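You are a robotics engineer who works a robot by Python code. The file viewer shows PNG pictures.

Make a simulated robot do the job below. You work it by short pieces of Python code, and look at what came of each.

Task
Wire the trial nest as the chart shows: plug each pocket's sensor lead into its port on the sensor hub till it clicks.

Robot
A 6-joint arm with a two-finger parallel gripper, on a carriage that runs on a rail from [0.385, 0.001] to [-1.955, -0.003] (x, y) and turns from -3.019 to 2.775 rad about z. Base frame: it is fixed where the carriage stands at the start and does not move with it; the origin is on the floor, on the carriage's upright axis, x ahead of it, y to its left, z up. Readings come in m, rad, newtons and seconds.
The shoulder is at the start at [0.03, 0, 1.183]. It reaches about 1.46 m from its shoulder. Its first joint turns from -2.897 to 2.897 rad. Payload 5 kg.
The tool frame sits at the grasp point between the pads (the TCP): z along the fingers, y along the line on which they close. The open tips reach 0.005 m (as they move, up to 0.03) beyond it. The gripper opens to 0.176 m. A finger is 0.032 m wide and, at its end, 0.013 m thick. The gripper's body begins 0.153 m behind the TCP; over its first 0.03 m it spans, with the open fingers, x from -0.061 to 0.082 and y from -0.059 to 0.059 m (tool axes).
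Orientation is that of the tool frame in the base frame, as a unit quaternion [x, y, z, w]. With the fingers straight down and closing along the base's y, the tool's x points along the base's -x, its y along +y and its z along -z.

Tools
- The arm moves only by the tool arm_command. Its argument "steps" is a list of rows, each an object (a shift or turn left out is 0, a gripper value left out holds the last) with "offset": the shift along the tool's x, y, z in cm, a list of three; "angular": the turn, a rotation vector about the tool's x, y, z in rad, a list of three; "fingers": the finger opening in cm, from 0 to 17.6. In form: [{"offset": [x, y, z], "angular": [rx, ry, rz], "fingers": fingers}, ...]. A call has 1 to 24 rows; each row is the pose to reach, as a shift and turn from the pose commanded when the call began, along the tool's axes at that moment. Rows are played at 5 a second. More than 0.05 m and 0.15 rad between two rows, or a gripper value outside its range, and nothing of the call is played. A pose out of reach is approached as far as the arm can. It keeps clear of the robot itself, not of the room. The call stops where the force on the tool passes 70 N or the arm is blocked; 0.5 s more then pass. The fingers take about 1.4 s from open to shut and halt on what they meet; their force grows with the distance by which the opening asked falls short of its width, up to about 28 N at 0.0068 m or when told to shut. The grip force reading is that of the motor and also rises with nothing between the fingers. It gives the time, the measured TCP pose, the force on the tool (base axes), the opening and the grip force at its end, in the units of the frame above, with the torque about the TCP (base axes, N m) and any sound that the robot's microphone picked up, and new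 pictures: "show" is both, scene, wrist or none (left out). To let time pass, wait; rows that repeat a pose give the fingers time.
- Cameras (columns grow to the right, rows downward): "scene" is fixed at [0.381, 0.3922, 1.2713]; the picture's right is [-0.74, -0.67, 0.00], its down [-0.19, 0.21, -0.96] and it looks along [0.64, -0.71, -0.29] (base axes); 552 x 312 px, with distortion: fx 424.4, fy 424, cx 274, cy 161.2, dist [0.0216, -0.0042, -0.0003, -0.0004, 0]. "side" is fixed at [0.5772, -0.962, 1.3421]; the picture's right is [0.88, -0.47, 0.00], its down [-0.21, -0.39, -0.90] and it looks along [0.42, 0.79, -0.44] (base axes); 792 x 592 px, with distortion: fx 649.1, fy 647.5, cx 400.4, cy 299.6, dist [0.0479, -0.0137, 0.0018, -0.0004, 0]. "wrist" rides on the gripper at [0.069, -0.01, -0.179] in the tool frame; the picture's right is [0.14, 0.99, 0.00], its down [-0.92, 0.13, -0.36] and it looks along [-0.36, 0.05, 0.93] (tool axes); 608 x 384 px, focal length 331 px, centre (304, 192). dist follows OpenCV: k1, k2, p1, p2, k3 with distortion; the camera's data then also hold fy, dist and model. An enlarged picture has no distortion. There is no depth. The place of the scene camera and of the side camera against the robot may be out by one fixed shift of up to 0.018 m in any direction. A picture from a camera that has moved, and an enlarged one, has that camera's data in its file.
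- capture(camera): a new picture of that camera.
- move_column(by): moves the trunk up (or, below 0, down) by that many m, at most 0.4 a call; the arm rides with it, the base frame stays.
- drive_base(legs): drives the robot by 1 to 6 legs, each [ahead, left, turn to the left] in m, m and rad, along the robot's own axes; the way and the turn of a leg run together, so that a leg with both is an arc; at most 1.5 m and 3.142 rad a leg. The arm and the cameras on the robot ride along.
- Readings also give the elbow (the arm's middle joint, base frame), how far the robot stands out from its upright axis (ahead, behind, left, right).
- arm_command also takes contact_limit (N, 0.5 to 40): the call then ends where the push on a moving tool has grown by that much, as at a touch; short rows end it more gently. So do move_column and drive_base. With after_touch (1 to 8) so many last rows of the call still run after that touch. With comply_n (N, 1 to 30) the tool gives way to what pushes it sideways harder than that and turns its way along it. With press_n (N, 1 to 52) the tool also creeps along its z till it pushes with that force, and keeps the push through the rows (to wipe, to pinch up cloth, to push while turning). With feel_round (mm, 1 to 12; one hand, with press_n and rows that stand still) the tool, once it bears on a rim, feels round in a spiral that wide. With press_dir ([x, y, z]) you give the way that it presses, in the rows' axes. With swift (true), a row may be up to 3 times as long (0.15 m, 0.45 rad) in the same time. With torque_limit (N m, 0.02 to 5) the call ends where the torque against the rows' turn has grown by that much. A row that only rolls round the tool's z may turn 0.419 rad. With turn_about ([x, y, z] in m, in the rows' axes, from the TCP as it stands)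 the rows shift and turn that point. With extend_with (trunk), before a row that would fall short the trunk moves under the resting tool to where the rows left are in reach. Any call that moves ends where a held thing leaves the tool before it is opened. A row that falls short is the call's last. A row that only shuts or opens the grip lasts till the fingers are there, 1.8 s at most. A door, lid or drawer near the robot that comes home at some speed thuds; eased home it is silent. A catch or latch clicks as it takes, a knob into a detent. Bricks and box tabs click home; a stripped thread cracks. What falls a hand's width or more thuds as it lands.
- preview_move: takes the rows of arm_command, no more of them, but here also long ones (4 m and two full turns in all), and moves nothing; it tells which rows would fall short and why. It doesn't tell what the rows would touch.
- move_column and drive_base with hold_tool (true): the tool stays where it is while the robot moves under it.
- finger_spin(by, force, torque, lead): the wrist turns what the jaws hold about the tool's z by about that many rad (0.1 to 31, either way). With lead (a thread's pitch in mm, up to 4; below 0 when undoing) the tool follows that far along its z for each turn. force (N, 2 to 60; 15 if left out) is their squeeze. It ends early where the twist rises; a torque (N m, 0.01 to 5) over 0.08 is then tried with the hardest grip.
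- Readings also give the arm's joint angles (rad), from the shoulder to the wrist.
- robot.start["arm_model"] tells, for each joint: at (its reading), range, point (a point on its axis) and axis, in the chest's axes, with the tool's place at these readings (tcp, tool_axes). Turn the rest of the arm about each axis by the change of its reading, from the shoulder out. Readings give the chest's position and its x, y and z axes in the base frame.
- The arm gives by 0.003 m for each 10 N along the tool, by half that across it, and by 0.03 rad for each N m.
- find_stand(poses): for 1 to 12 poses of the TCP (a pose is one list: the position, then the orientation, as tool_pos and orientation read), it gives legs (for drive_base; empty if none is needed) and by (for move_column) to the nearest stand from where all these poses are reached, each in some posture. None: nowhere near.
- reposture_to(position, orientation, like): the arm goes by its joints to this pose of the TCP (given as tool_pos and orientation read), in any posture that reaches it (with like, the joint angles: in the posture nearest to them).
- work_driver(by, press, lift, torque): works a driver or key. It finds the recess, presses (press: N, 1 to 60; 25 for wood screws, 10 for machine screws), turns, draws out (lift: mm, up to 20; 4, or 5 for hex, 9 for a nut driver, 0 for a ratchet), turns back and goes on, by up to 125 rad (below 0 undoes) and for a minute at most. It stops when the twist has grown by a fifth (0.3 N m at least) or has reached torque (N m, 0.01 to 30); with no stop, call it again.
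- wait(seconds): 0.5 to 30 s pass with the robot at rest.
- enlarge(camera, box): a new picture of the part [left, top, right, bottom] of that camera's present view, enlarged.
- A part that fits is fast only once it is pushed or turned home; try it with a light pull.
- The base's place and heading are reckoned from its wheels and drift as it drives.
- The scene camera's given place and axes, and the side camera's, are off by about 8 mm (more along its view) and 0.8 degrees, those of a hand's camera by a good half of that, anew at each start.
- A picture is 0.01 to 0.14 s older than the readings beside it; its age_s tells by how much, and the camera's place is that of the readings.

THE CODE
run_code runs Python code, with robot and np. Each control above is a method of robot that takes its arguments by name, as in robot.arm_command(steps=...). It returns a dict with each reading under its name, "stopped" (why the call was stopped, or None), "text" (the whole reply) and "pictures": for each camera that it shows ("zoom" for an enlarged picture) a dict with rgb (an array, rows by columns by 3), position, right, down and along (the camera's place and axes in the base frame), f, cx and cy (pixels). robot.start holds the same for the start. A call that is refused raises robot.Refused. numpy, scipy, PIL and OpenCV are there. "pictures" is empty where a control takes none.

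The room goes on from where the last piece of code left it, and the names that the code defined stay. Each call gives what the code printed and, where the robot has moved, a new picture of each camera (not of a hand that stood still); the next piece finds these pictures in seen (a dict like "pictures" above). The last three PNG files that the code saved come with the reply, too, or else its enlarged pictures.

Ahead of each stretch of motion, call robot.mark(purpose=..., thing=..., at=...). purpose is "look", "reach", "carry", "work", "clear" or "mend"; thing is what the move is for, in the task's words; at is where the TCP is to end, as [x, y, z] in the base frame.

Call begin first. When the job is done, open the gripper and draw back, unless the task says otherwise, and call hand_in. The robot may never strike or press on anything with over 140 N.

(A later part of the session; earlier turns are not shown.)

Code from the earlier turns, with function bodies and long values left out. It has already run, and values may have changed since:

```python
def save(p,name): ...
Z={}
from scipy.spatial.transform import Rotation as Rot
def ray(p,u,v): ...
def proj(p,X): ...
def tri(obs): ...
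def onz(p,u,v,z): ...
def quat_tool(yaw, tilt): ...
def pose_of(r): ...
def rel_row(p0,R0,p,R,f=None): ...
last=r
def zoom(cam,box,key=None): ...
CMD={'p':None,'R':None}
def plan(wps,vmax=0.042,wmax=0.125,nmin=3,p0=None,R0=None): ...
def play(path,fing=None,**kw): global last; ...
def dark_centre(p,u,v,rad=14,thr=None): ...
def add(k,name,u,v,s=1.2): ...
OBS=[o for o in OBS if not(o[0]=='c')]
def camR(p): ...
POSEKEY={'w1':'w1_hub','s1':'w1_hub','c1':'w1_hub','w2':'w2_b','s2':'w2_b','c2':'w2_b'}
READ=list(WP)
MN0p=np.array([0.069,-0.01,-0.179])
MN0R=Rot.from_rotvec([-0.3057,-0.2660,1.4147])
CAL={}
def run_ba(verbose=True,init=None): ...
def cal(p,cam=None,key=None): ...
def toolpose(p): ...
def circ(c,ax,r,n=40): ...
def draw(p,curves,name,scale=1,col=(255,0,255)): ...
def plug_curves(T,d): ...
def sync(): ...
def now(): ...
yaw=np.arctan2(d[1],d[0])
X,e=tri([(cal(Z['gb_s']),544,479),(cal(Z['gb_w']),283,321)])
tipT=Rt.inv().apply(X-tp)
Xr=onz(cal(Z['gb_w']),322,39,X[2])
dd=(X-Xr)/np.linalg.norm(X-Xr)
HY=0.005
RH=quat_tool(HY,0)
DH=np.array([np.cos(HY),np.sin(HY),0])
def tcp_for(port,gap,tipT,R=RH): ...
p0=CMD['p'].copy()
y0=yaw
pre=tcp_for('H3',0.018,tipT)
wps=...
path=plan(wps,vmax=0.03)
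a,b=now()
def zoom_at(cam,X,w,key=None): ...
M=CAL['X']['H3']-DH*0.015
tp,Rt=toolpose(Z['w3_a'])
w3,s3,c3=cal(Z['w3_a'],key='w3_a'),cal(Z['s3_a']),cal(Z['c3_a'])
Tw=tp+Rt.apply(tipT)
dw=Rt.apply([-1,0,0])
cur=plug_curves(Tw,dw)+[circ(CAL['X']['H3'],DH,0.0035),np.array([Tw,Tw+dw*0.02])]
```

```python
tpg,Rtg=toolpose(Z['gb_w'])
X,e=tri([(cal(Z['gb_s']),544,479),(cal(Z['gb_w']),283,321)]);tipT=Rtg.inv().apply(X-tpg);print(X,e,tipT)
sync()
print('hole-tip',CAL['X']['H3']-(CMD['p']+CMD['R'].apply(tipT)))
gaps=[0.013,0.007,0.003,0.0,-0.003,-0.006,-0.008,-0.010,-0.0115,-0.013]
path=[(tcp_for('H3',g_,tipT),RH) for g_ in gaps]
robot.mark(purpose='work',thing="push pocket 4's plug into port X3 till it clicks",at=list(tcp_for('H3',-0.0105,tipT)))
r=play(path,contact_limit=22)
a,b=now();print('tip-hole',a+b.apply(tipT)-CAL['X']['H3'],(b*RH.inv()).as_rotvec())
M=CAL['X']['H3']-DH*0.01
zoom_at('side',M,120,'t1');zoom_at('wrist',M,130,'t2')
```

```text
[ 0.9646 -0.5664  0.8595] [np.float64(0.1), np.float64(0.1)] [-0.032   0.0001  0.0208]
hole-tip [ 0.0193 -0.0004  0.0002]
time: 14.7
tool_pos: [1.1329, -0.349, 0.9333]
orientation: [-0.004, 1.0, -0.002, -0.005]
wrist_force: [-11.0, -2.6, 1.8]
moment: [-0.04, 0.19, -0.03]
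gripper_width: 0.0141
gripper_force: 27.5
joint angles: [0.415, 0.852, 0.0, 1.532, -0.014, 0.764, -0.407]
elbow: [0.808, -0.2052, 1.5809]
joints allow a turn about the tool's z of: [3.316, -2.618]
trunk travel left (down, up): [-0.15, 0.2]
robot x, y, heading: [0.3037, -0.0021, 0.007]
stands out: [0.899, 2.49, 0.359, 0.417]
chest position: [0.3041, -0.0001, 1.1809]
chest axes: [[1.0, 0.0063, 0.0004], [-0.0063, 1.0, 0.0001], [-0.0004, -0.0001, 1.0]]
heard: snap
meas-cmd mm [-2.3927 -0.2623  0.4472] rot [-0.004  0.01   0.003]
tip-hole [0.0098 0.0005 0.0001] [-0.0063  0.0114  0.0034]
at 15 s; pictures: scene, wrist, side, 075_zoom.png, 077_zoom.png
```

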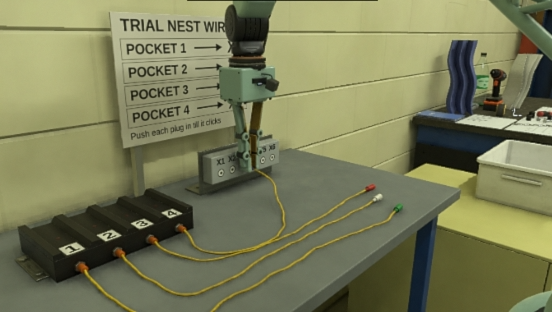

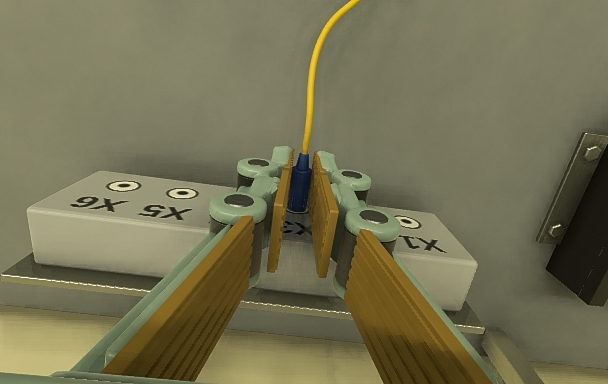

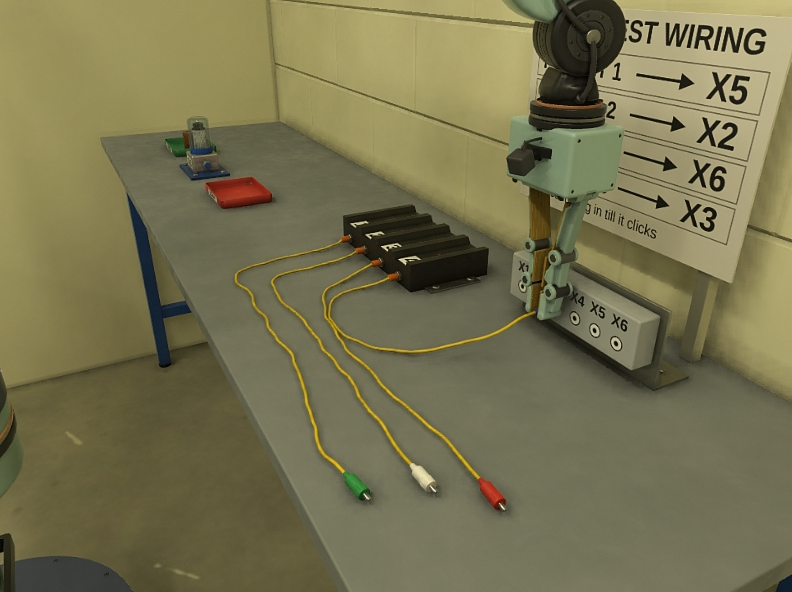

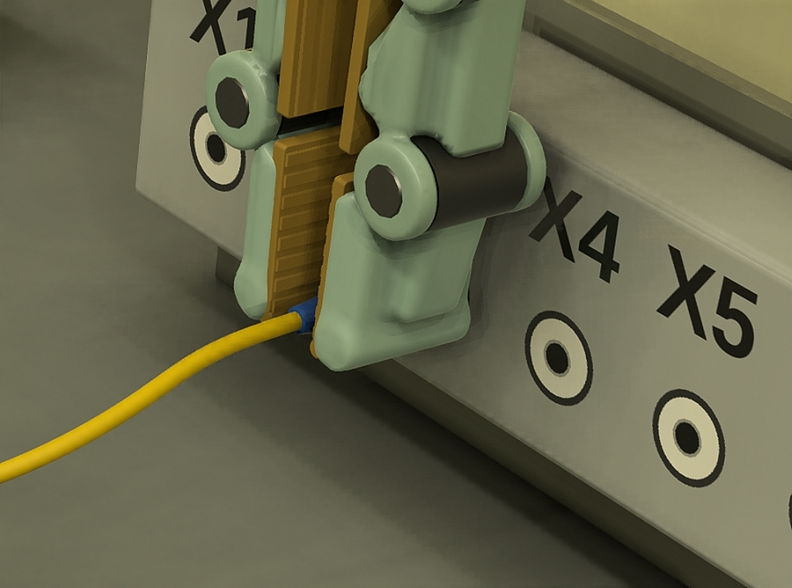

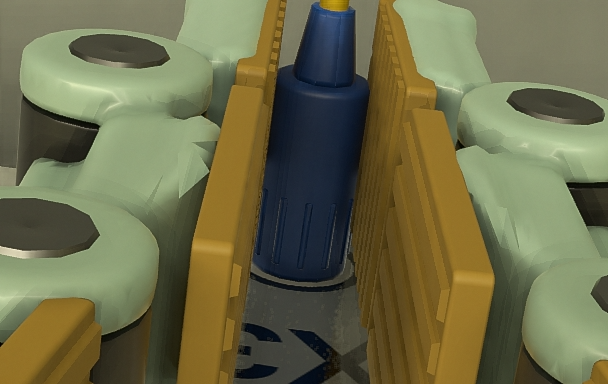

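```python
robot.mark(purpose='work',thing="light pull on pocket 4's plug in X3",at=list(tcp_for('H3',-0.0095,tipT)))
path=[(tcp_for('H3',g_,tipT),RH) for g_ in [-0.0112,-0.0098,-0.0098]]
r=play(path)
a,b=now();print('tip-hole',a+b.apply(tipT)-CAL['X']['H3'],(b*RH.inv()).as_rotvec())
zoom_at('wrist',M,130,'t2')
```

```text
time: 15.3
tool_pos: [1.1327, -0.349, 0.9331]
orientation: [-0.004, 1.0, -0.003, -0.002]
wrist_force: [-3.9, -2.4, 0.5]
moment: [-0.04, 0.08, -0.08]
gripper_width: 0.0141
gripper_force: 27.2
joint angles: [0.417, 0.848, 0.0, 1.541, -0.012, 0.752, -0.408]
elbow: [0.8072, -0.2067, 1.5777]
joints allow a turn about the tool's z of: [3.316, -2.443]
trunk travel left (down, up): [-0.15, 0.2]
robot x, y, heading: [0.3038, -0.0021, 0.007]
stands out: [0.896, 2.49, 0.359, 0.417]
chest position: [0.3044, -0.0001, 1.1809]
chest axes: [[1.0, 0.0065, 0.0002], [-0.0065, 1.0, 0.0001], [-0.0002, -0.0001, 1.0]]
meas-cmd mm [ 0.6072 -0.2463  0.2472] rot [-0.006  0.004  0.003]
tip-hole [ 0.0099  0.0006 -0.001 ] [-0.0058  0.0047  0.0034]
at 15 s; pictures: scene, wrist, side, 082_zoom.png
```

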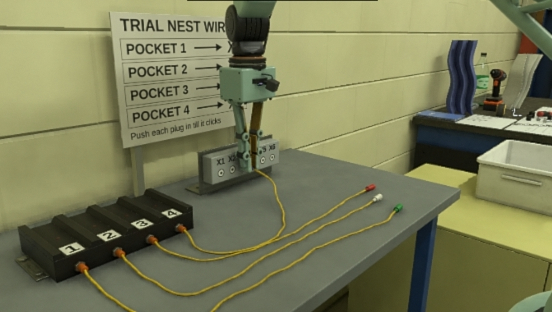

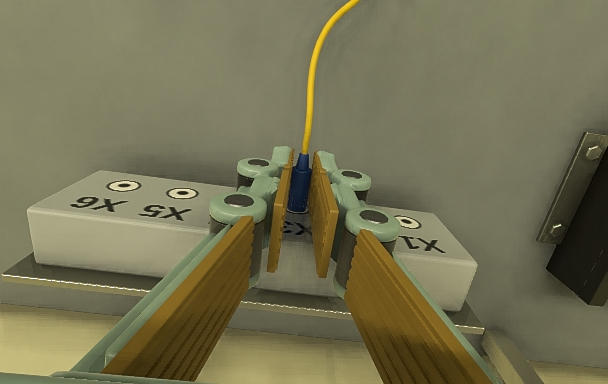

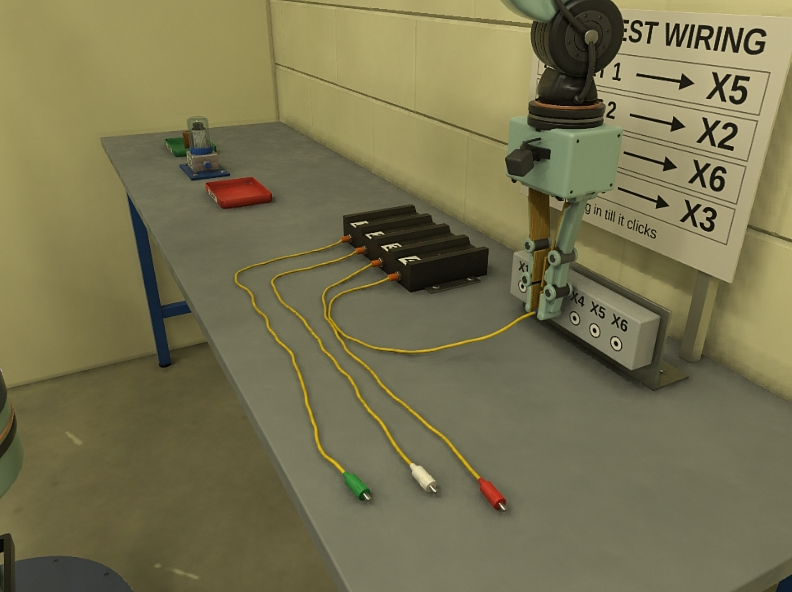

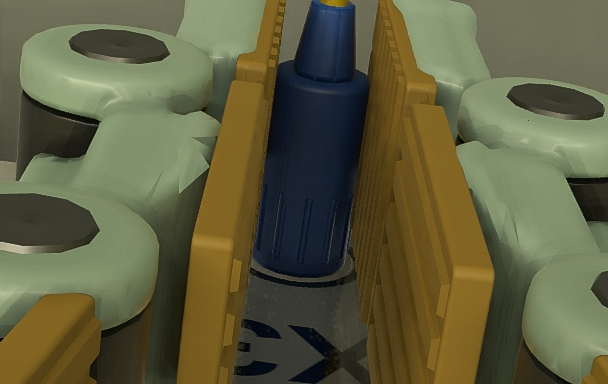

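```python
path=[(tcp_for('H3',g_,tipT),RH) for g_ in [-0.008,-0.0064]]
r=play(path)
a,b=now();print('tip-hole',a+b.apply(tipT)-CAL['X']['H3'],(b*RH.inv()).as_rotvec())
zoom_at('wrist',M,130,'t2')
```

```text
time: 15.9
tool_pos: [1.1325, -0.3489, 0.9329]
orientation: [-0.004, 1.0, -0.005, 0.002]
wrist_force: [8.7, -2.5, -2.9]
moment: [-0.05, -0.12, -0.06]
gripper_width: 0.0141
gripper_force: 28.0
joint angles: [0.419, 0.845, 0.0, 1.552, -0.01, 0.74, -0.412]
elbow: [0.8042, -0.2039, 1.5828]
joints allow a turn about the tool's z of: [3.316, -2.443]
trunk travel left (down, up): [-0.15, 0.2]
robot x, y, heading: [0.3038, -0.0021, 0.007]
stands out: [0.894, 2.491, 0.358, 0.417]
chest position: [0.305, -0.0011, 1.1824]
chest axes: [[1.0, 0.0067, -0.0004], [-0.0067, 1.0, 0.0002], [0.0005, -0.0002, 1.0]]
meas-cmd mm [ 3.8072 -0.1293  0.0472] rot [-0.01  -0.004  0.003]
tip-hole [ 0.0091  0.0023 -0.0008] [-0.0078 -0.0021  0.0041]
at 16 s; pictures: scene, wrist, side, 087_zoom.png
```

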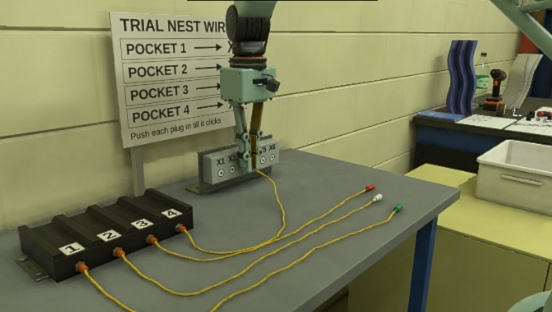

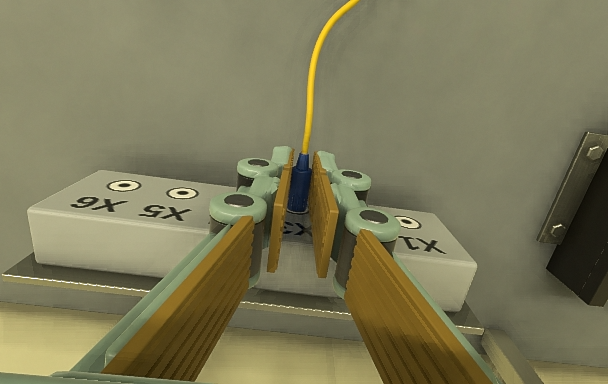

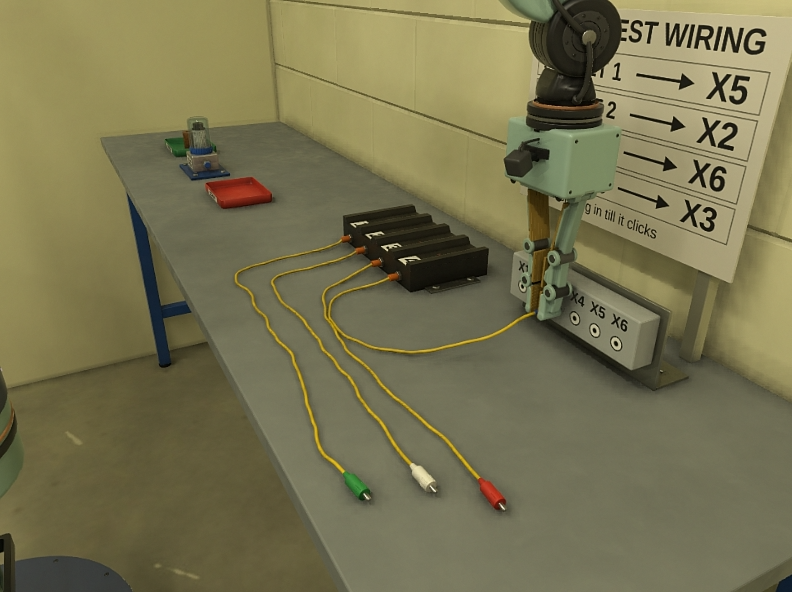

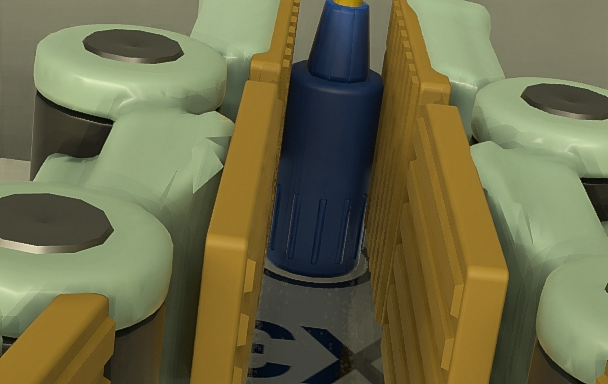

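```python
ZAX=0.8592
zoom('side',[462,465,532,522],'r_s');zoom('scene',[350,175,392,200],'r_c')
```

```text
at 16 s; pictures: 089_zoom.png, 090_zoom.png
```

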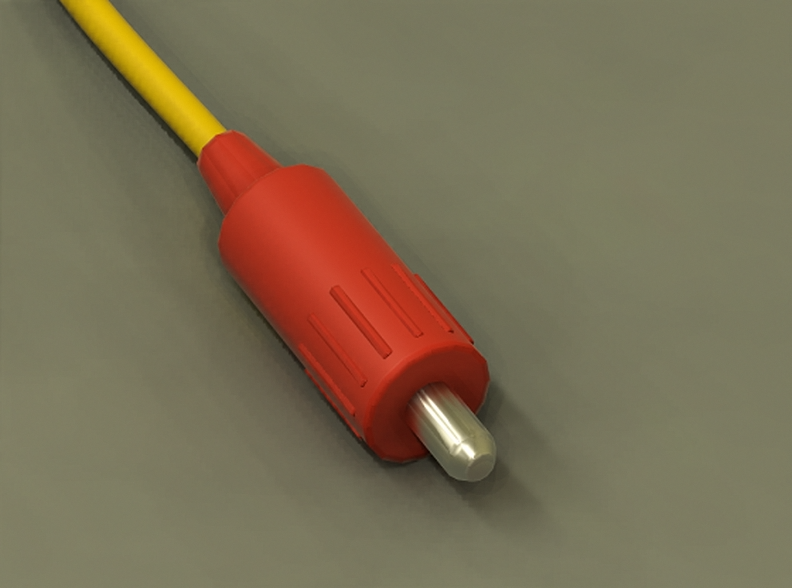

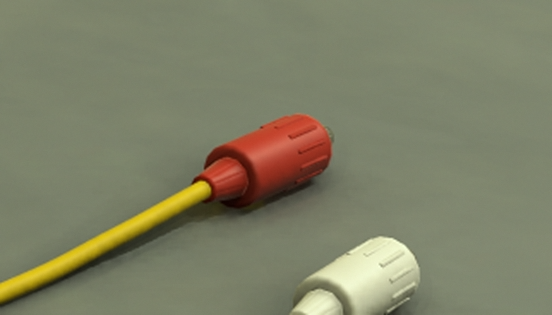

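```python
def plug_pose(ps,tipuv,rearuv):
    T=onz(cal(ps),*tipuv,ZAX);Rr=onz(cal(ps),*rearuv,ZAX);d=T-Rr;L=np.linalg.norm(d);d/=L
    print('tip',T,'len',L,'yaw',np.degrees(np.arctan2(d[1],d[0])));return T,d
T,d=plug_pose(Z['r_s'],(481,467),(218,152))
print(tri([(cal(Z['r_s']),218,152),(cal(Z['r_c']),204,189)]))
def release(port,tipT,opening=2.3,neutral=-0.0087):
    p=tcp_for(port,neutral,tipT)
    up=p+np.array([-0.004,0,0.032])
    robot.mark(purpose='clear',thing="let go of the plug in X"+port[1],at=list(up))
    play([(p,RH)],fing=[opening])
    return play([(p+[0,0,0.005],RH),(p+[-0.001,0,0.017],RH),(up,RH)],fing=opening) if last['gripper_width']>0.019 else None
p=tcp_for('H3',-0.0087,tipT);up=p+np.array([-0.004,0,0.032])
robot.mark(purpose='clear',thing="let go of pocket 4's plug in X3",at=list(up))
r=play([(p,RH),(p,RH),(p,RH),(p+[0,0,0.005],RH),(p+[-0.001,0,0.017],RH),(up,RH)],fing=2.3)
zoom_at('side',CAL['X']['H3']-DH*0.01,120,'t1')
yaw=np.arctan2(d[1],d[0]);Rg=quat_tool(yaw,0)
g=T-d*0.032;g[2]=0.8803
hov=g+[0,0,0.035]
if abs(r['wrist_force'][0])<3 and r['gripper_width']>0.02:
    path=plan([(np.array([1.06,-0.39,0.985]),quat_tool(yaw*0.25,0)),(g+[0.02,0.015,0.07],quat_tool(yaw*0.9,0)),(hov,Rg)],vmax=0.04);print(len(path))
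    robot.mark(purpose='reach',thing="pocket 3's sensor lead (red plug)",at=list(g))
    r=play(path,fing=list(np.linspace(2.4,3.2,len(path))))
    zoom_at('wrist',T-d*0.024,150,'t2')
    a,b=now();print(a-hov,(b*Rg.inv()).as_rotvec())
    draw(cal(Z['t2']),plug_curves(T,d),'o1.png',2);save(Z['t1'],'o2.png')
```

```text
tip [ 0.8969 -0.5887  0.8592] len 0.04725226204124518 yaw -92.61193356398552
(array([ 0.8994, -0.5412,  0.8589]), [np.float64(0.0), np.float64(0.0)])
time: 17.7
tool_pos: [1.1273, -0.3459, 0.9663]
orientation: [-0.004, 1.0, -0.001, -0.001]
wrist_force: [-0.4, 0.2, 0.3]
moment: [-0.01, -0.02, -0.01]
gripper_width: 0.0233
gripper_force: 0.2
joint angles: [0.419, 0.805, 0.0, 1.55, -0.003, 0.787, -0.417]
elbow: [0.7917, -0.1995, 1.6017]
joints allow a turn about the tool's z of: [3.316, -2.443]
trunk travel left (down, up): [-0.15, 0.2]
robot x, y, heading: [0.3037, -0.0021, 0.007]
stands out: [0.889, 2.49, 0.359, 0.416]
chest position: [0.3054, 0.0012, 1.1827]
chest axes: [[1.0, 0.0063, 0.0001], [-0.0063, 1.0, -0.0001], [-0.0001, 0.0001, 1.0]]
meas-cmd mm [0.3072 2.8592 1.4472] rot [-0.002  0.002  0.003]
15
time: 21.2
tool_pos: [0.8999, -0.5581, 0.9183]
orientation: [0.721, 0.693, -0.003, -0.002]
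wrist_force: [0.0, -1.0, -0.2]
moment: [0.02, 0.03, 0.01]
gripper_width: 0.0325
gripper_force: 0.0
joint angles: [0.784, 0.784, 0.0, 1.751, -0.009, 0.611, 0.841]
elbow: [0.6857, -0.3447, 1.613]
joints allow a turn about the tool's z of: [2.094, -3.84]
trunk travel left (down, up): [-0.15, 0.2]
robot x, y, heading: [0.3037, -0.0021, 0.007]
stands out: [0.665, 2.49, 0.359, 0.634]
chest position: [0.3056, 0.0011, 1.1827]
chest axes: [[1.0, 0.0063, -0.0001], [-0.0063, 1.0, 0.0], [0.0001, 0.0, 1.0]]
meas-cmd mm [ 1.4925 -1.341   3.    ] rot [-0.0013  0.0071  0.006 ]
[ 0.0006 -0.0001  0.0028] [-0.0012  0.0064  0.0058]
at 21 s; pictures: scene, wrist, side, o1.png, o2.png
```

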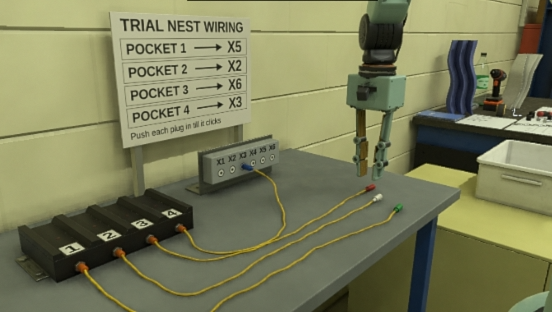

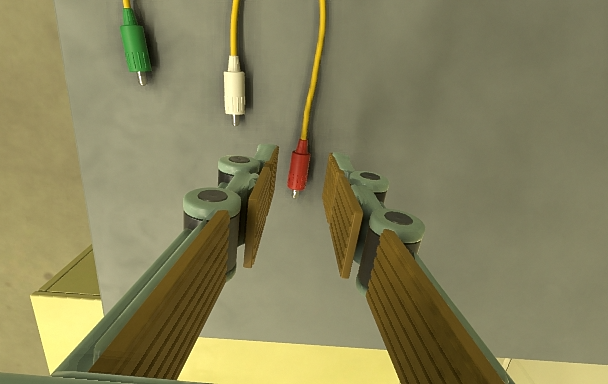

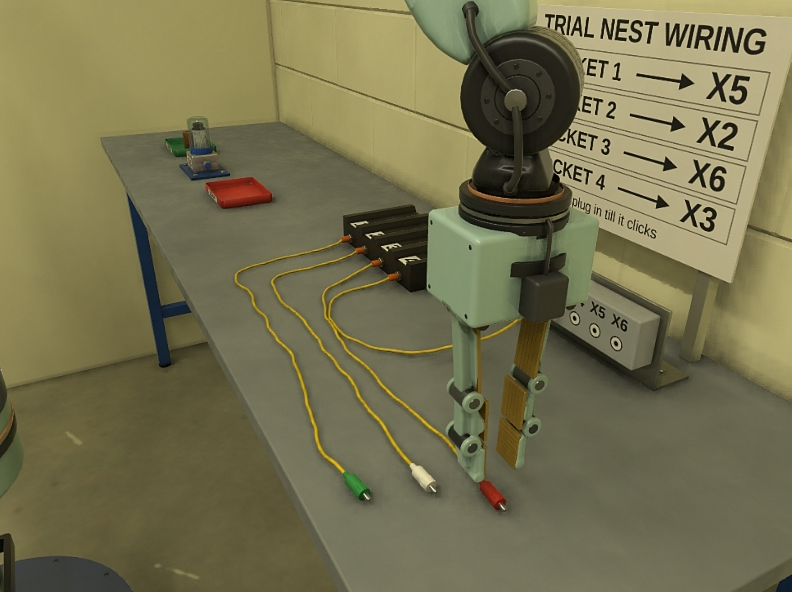

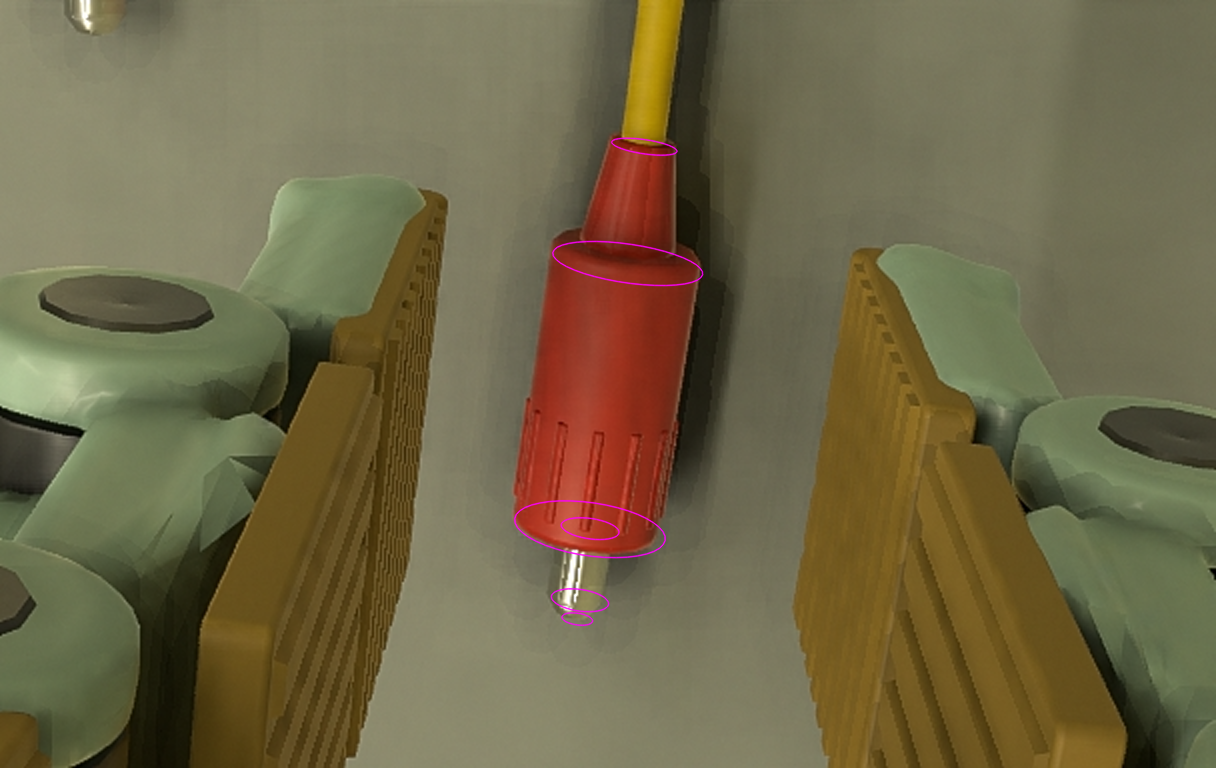

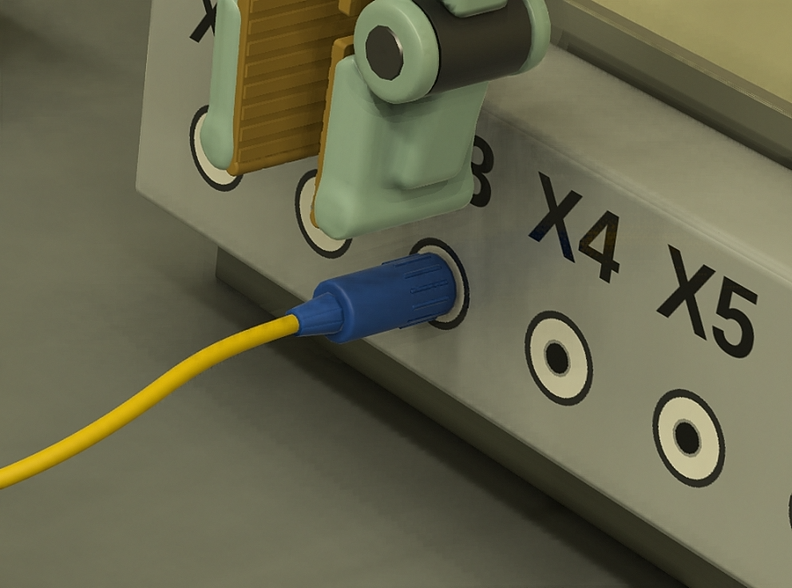

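```python
def best():
    a,b=now();c,e=pose_of(last)
    return (a+c)/2,Rot.from_rotvec((e*b.inv()).as_rotvec()/2)*b
def sync():
    CMD['p'],CMD['R']=best()
sync()
g[2]=0.8803
path=plan([(g,Rg)],vmax=0.018,nmin=4)
r=play(path,fing=2.8)
a,b=best();print(a-g,(b*Rg.inv()).as_rotvec())
if abs(r['wrist_force'][2])<4 and abs(a[2]-g[2])<0.0016:
    r=play([(CMD['p'],CMD['R'])],fing=0.0)
zoom_at('side',T-d*0.015,80,'gr_s');zoom('wrist',[240,145,360,235],'gr_w')
```

```text
time: 22.3
tool_pos: [0.8976, -0.5562, 0.88]
orientation: [0.724, 0.69, 0.001, 0.001]
wrist_force: [1.0, 0.7, 0.1]
moment: [0.01, 0.01, 0.0]
gripper_width: 0.0277
gripper_force: 0.1
joint angles: [0.787, 0.826, 0.0, 1.766, 0.002, 0.546, 0.836]
elbow: [0.6946, -0.3584, 1.5923]
joints allow a turn about the tool's z of: [2.094, -3.84]
trunk travel left (down, up): [-0.15, 0.2]
robot x, y, heading: [0.3037, -0.0021, 0.007]
stands out: [0.661, 2.49, 0.359, 0.633]
chest position: [0.3054, 0.0011, 1.1827]
chest axes: [[1.0, 0.0063, 0.0001], [-0.0063, 1.0, 0.0], [-0.0001, 0.0, 1.0]]
meas-cmd mm [-0.8075  0.559  -0.3   ] rot [-0.0001 -0.0028 -0.0025]
[-0.0015  0.0004 -0.0007] [-0.0015 -0.0034 -0.0021]
time: 23.0
tool_pos: [0.8977, -0.5562, 0.8799]
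orientation: [0.724, 0.69, 0.001, 0.001]
wrist_force: [0.7, -0.7, -0.1]
mean force: [-0.03, 0.12, -0.2]
moment: [-0.02, 0.0, -0.03]
gripper_width: 0.0138
gripper_force: 27.7
joint angles: [0.787, 0.826, 0.0, 1.766, 0.002, 0.546, 0.836]
elbow: [0.6946, -0.3584, 1.5923]
joints allow a turn about the tool's z of: [2.094, -3.84]
trunk travel left (down, up): [-0.15, 0.2]
robot x, y, heading: [0.3037, -0.0021, 0.007]
stands out: [0.661, 2.49, 0.359, 0.633]
chest position: [0.3055, 0.0011, 1.1827]
chest axes: [[1.0, 0.0063, 0.0], [-0.0063, 1.0, 0.0], [0.0, 0.0, 1.0]]
meas-cmd mm [-0.7075  0.559  -0.4   ] rot [-0.0001 -0.0028 -0.0025]
at 23 s; pictures: scene, wrist, side, 104_zoom.png, 105_zoom.png
```

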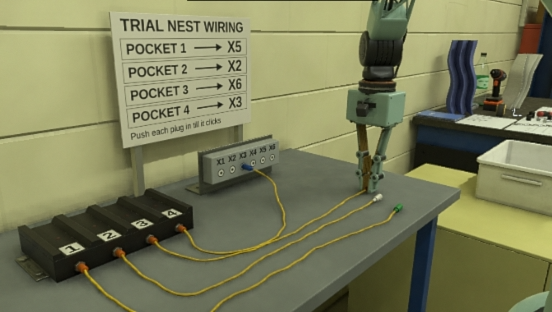

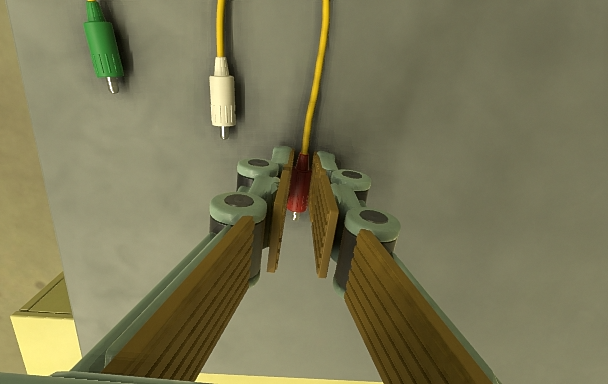

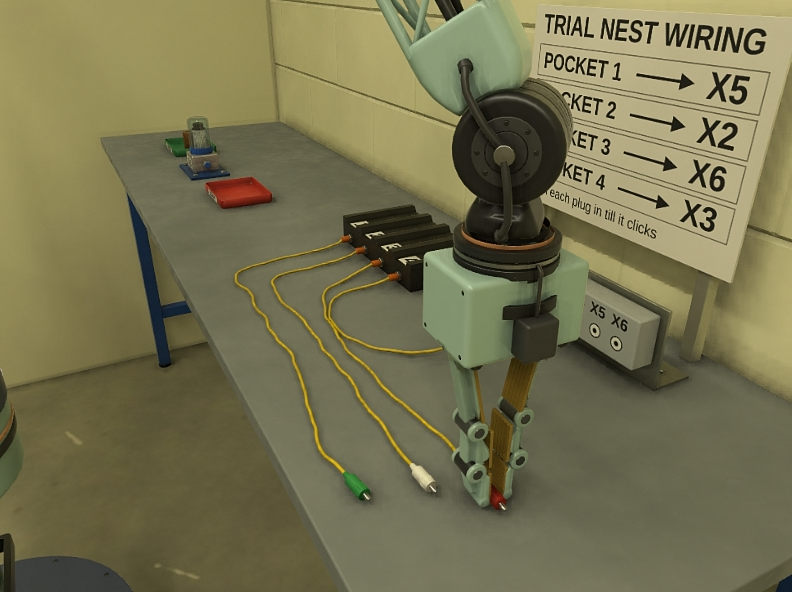

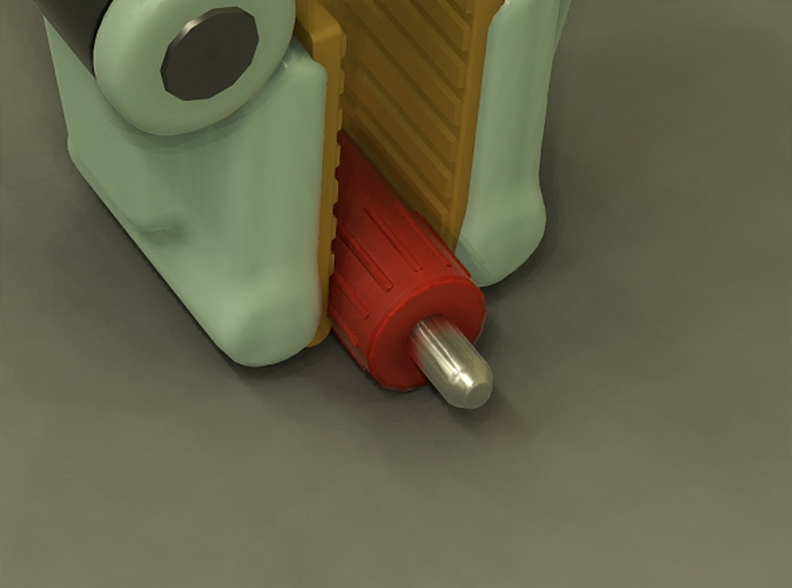

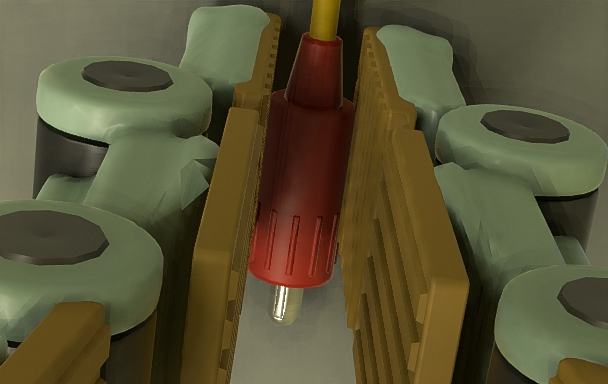

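```python
def carry(port,mid,thing,yaw0,gap=0.014,zc=0.96):
    sync();p0=CMD['p'].copy()
    pre=tcp_for(port,gap,tipT)
    wps=[(p0+[0.002,0.003,0.035],quat_tool(yaw0+0.05,0)),(np.array([mid[0],mid[1],zc]),quat_tool(yaw0*0.45,0)),(pre+[-0.04,-0.002,0.006],quat_tool(-0.05,0)),(pre,RH)]
    path=plan(wps,vmax=0.032);print(len(path),pre)
    robot.mark(purpose='carry',thing=thing,at=list(pre))
    r=play(path)
    a,b=best();print('best-pre',a-pre,(b*RH.inv()).as_rotvec())
    M=CAL['X'][port]-DH*0.015
    zoom_at('side',M,110,'ps');zoom_at('scene',M,70,'pc');zoom_at('wrist',M,170,'pw')
    Tw=a+b.apply(tipT);dw=b.apply([-1,0,0]);print('hole-tip',CAL['X'][port]-Tw)
    cur=plug_curves(Tw,dw)+[circ(CAL['X'][port],DH,0.0035),np.array([Tw,Tw+dw*gap])]
    # wrist camera placed from the best pose
    w=wcal(Z['pw'],a,b)
    draw(w,cur,'o1.png',2);draw(cal(Z['ps']),cur,'o2.png');draw(cal(Z['pc']),cur,'o3.png',2)
def wcal(p,a,b):
    mnp=MN0p+CAL['mn'][:3];mnR=MN0R*Rot.from_rotvec(CAL['mn'][3:])
    q=dict(p);q['position']=a+b.apply(mnp);q['right'],q['down'],q['along']=(b*mnR).as_matrix().T
    return cal(q,'wrist')
carry('H6',(0.975,-0.50),"pocket 3's plug (red) to port X6",yaw)
```

```text
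17 [ 1.1088 -0.4624  0.9326]
time: 27.0
tool_pos: [1.11, -0.4621, 0.933]
orientation: [0.0, 1.0, 0.0, 0.002]
wrist_force: [-0.3, -0.3, -0.2]
moment: [0.0, 0.02, -0.01]
gripper_width: 0.0138
gripper_force: 27.3
joint angles: [0.545, 0.887, 0.0, 1.447, 0.003, 0.805, -0.543]
elbow: [0.7897, -0.2709, 1.5595]
joints allow a turn about the tool's z of: [3.491, -2.443]
trunk travel left (down, up): [-0.15, 0.2]
robot x, y, heading: [0.3036, -0.0021, 0.007]
stands out: [0.873, 2.49, 0.359, 0.536]
chest position: [0.3054, 0.0011, 1.1827]
chest axes: [[1.0, 0.0063, 0.0], [-0.0063, 1.0, 0.0], [0.0, 0.0, 1.0]]
meas-cmd mm [1.2073 0.275  0.3939] rot [ 0.    -0.004 -0.005]
best-pre [0.002  0.0008 0.0005] [-0.0001 -0.0041 -0.005 ]
hole-tip [ 0.0119 -0.0006 -0.0007]
at 27 s; pictures: scene, wrist, side, o1.png, o2.png, o3.png
```

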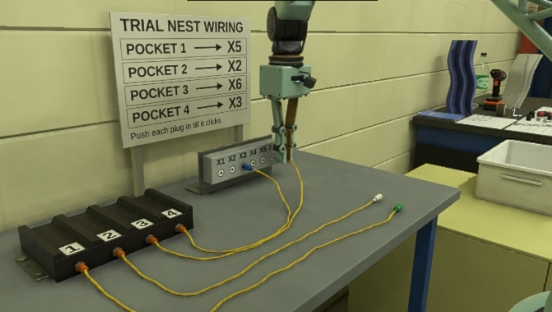

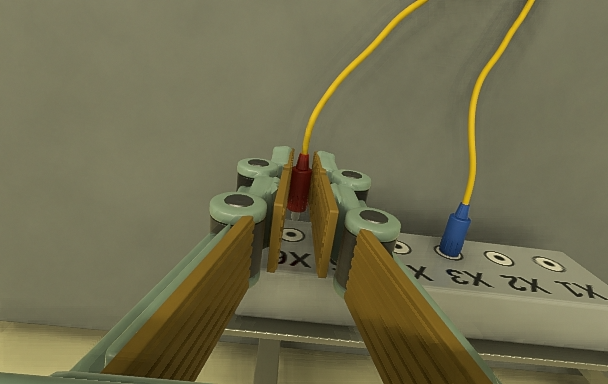

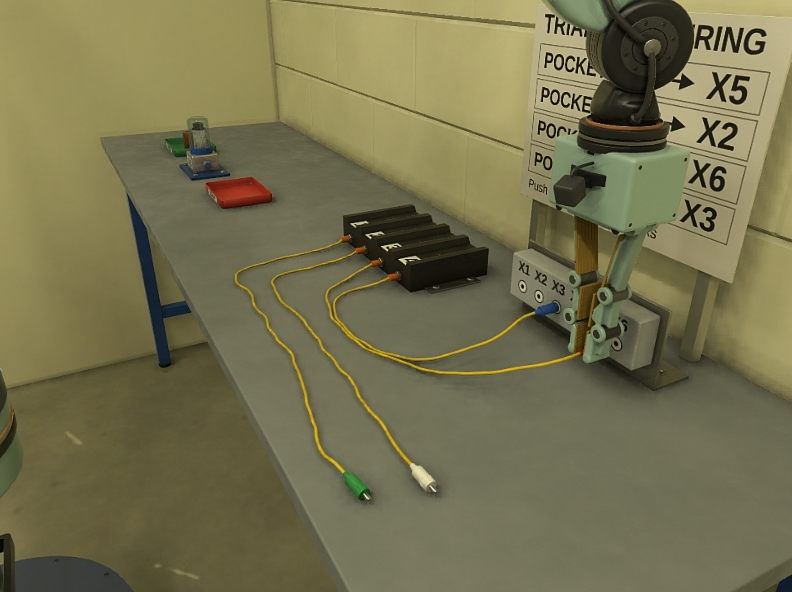

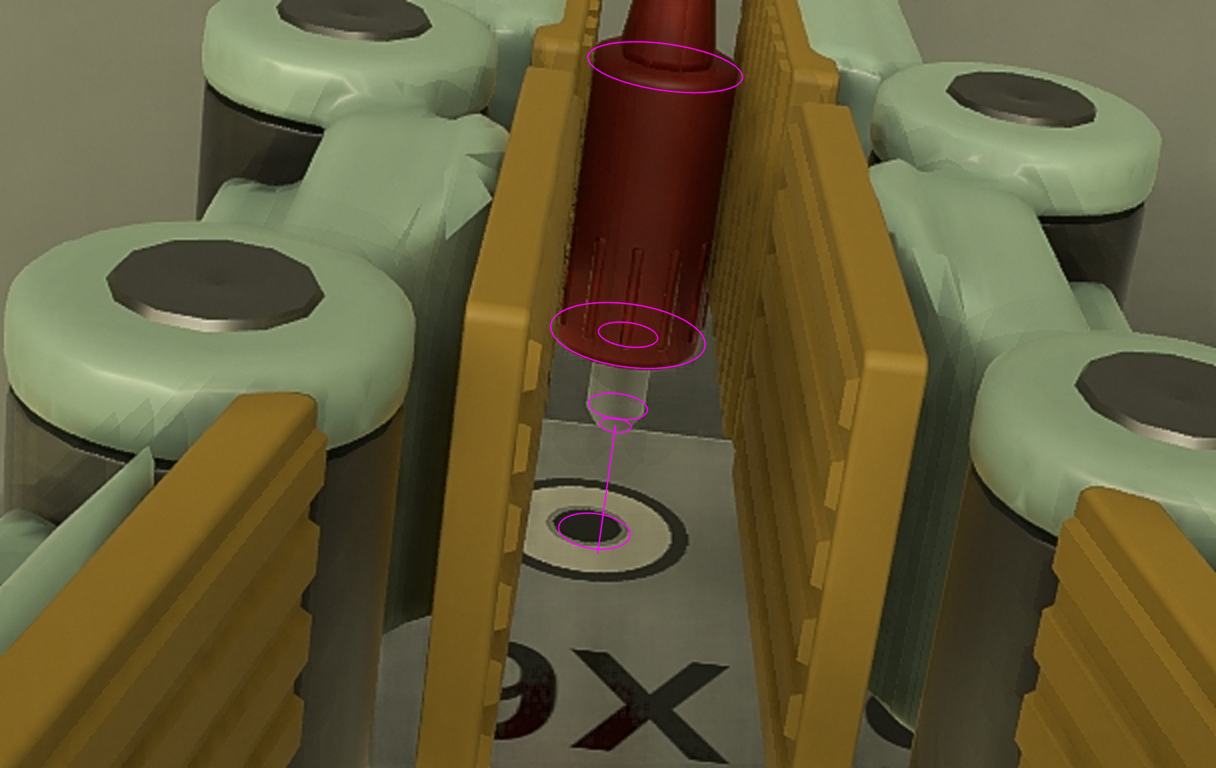

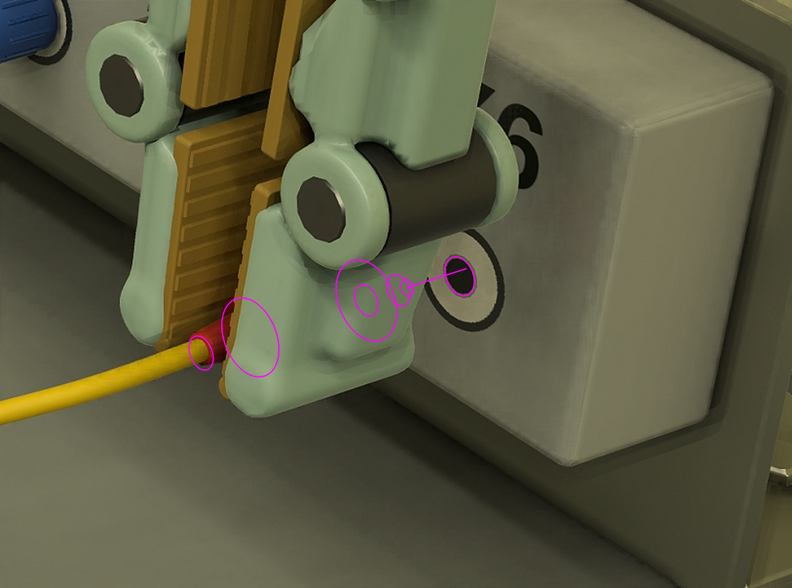

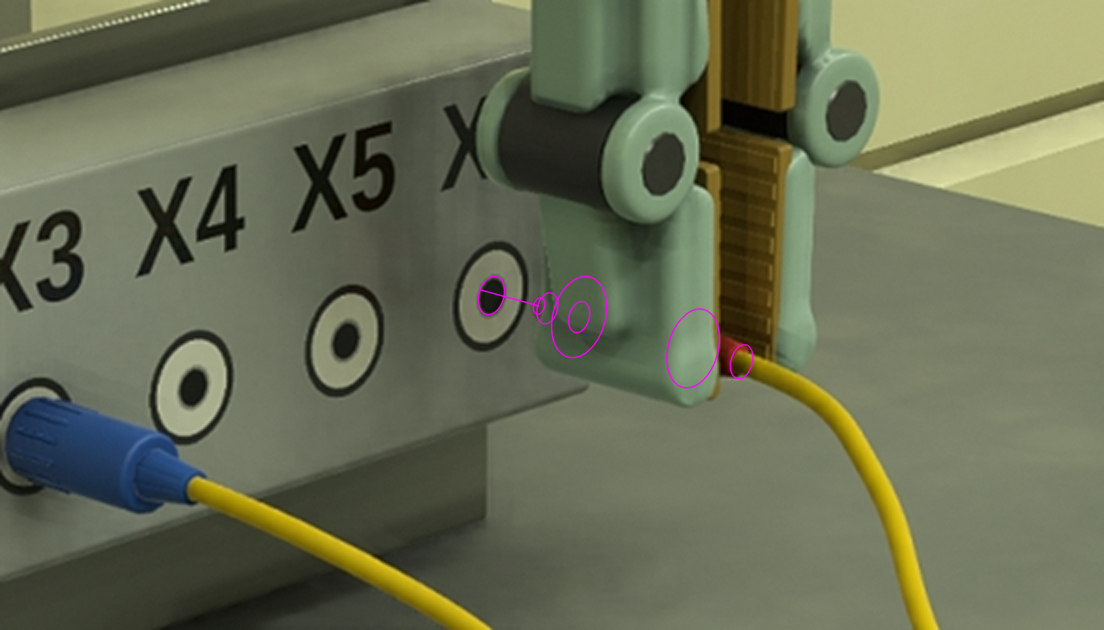

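```python
def insert(port,thing,corr=(0,0,0)):
    sync();R=CMD['R'];corr=np.array(corr,float)
    tc=lambda g_:tcp_for(port,g_,tipT,R)+corr
    gaps=[0.007,0.003,0.0,-0.003,-0.006,-0.008,-0.010,-0.0115,-0.013]
    robot.mark(purpose='work',thing="push "+thing+" into port X"+port[1]+" till it clicks",at=list(tc(-0.010)))
    r=play([(tc(g_),R) for g_ in gaps],contact_limit=22)
    a,b=best();depth=(a+b.apply(tipT)-CAL['X'][port]);print('tip-hole',depth)
    if 'snap' in r['text'] and r['stopped'] is None:
        F=-r['wrist_force'][0]
        back=(F+5.5)/3.0/1000;p=CMD['p'].copy()
        robot.mark(purpose='work',thing="light pull on "+thing+" in X"+port[1],at=list(a))
        r=play([(p-DH*back*k,R) for k in(0.45,0.8,1.0)])
        a,b=best();print('after pull tip-hole',a+b.apply(tipT)-CAL['X'][port])
    zoom_at('wrist',CAL['X'][port]-DH*0.01,130,'t2')
insert('H6',"pocket 3's plug",(0,-0.0005,-0.0004))
zoom('side',[395,448,465,500],'w_s');zoom('scene',[356,186,398,210],'w_c')
```

```text
time: 29.1
tool_pos: [1.1316, -0.4637, 0.932]
orientation: [-0.003, 1.0, 0.001, -0.002]
wrist_force: [-10.0, -1.5, 3.1]
moment: [-0.02, 0.16, -0.04]
gripper_width: 0.0136
gripper_force: 27.4
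joint angles: [0.532, 0.916, 0.0, 1.381, -0.002, 0.85, -0.531]
elbow: [0.8009, -0.2748, 1.5415]
joints allow a turn about the tool's z of: [3.491, -2.443]
trunk travel left (down, up): [-0.15, 0.2]
robot x, y, heading: [0.3037, -0.0021, 0.007]
stands out: [0.897, 2.49, 0.359, 0.537]
chest position: [0.305, 0.0011, 1.1827]
chest axes: [[1.0, 0.0061, 0.0004], [-0.0061, 1.0, 0.0], [-0.0004, 0.0, 1.0]]
heard: snap
meas-cmd mm [-4.1063 -1.1233 -0.0745] rot [0.0021 0.0081 0.006 ]
tip-hole [ 0.0087 -0.0007 -0.0013]
time: 29.8
tool_pos: [1.1315, -0.4637, 0.9318]
orientation: [-0.004, 1.0, 0.0, 0.001]
wrist_force: [2.7, 0.5, -0.8]
moment: [-0.05, -0.11, -0.03]
gripper_width: 0.0136
gripper_force: 28.0
joint angles: [0.534, 0.913, 0.0, 1.388, 0.002, 0.84, -0.538]
elbow: [0.8015, -0.2692, 1.5459]
joints allow a turn about the tool's z of: [3.491, -2.443]
trunk travel left (down, up): [-0.15, 0.2]
robot x, y, heading: [0.3038, -0.0021, 0.007]
stands out: [0.895, 2.491, 0.359, 0.537]
chest position: [0.3058, 0.0011, 1.1827]
chest axes: [[1.0, 0.0068, -0.0001], [-0.0068, 1.0, 0.0], [0.0001, 0.0, 1.0]]
meas-cmd mm [ 0.9603 -1.0975 -0.2745] rot [0.0001 0.0021 0.008 ]
after pull tip-hole [ 0.0092 -0.0004 -0.0006]
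at 30 s; pictures: scene, wrist, side, 123_zoom.png, 124_zoom.png, 125_zoom.png
```

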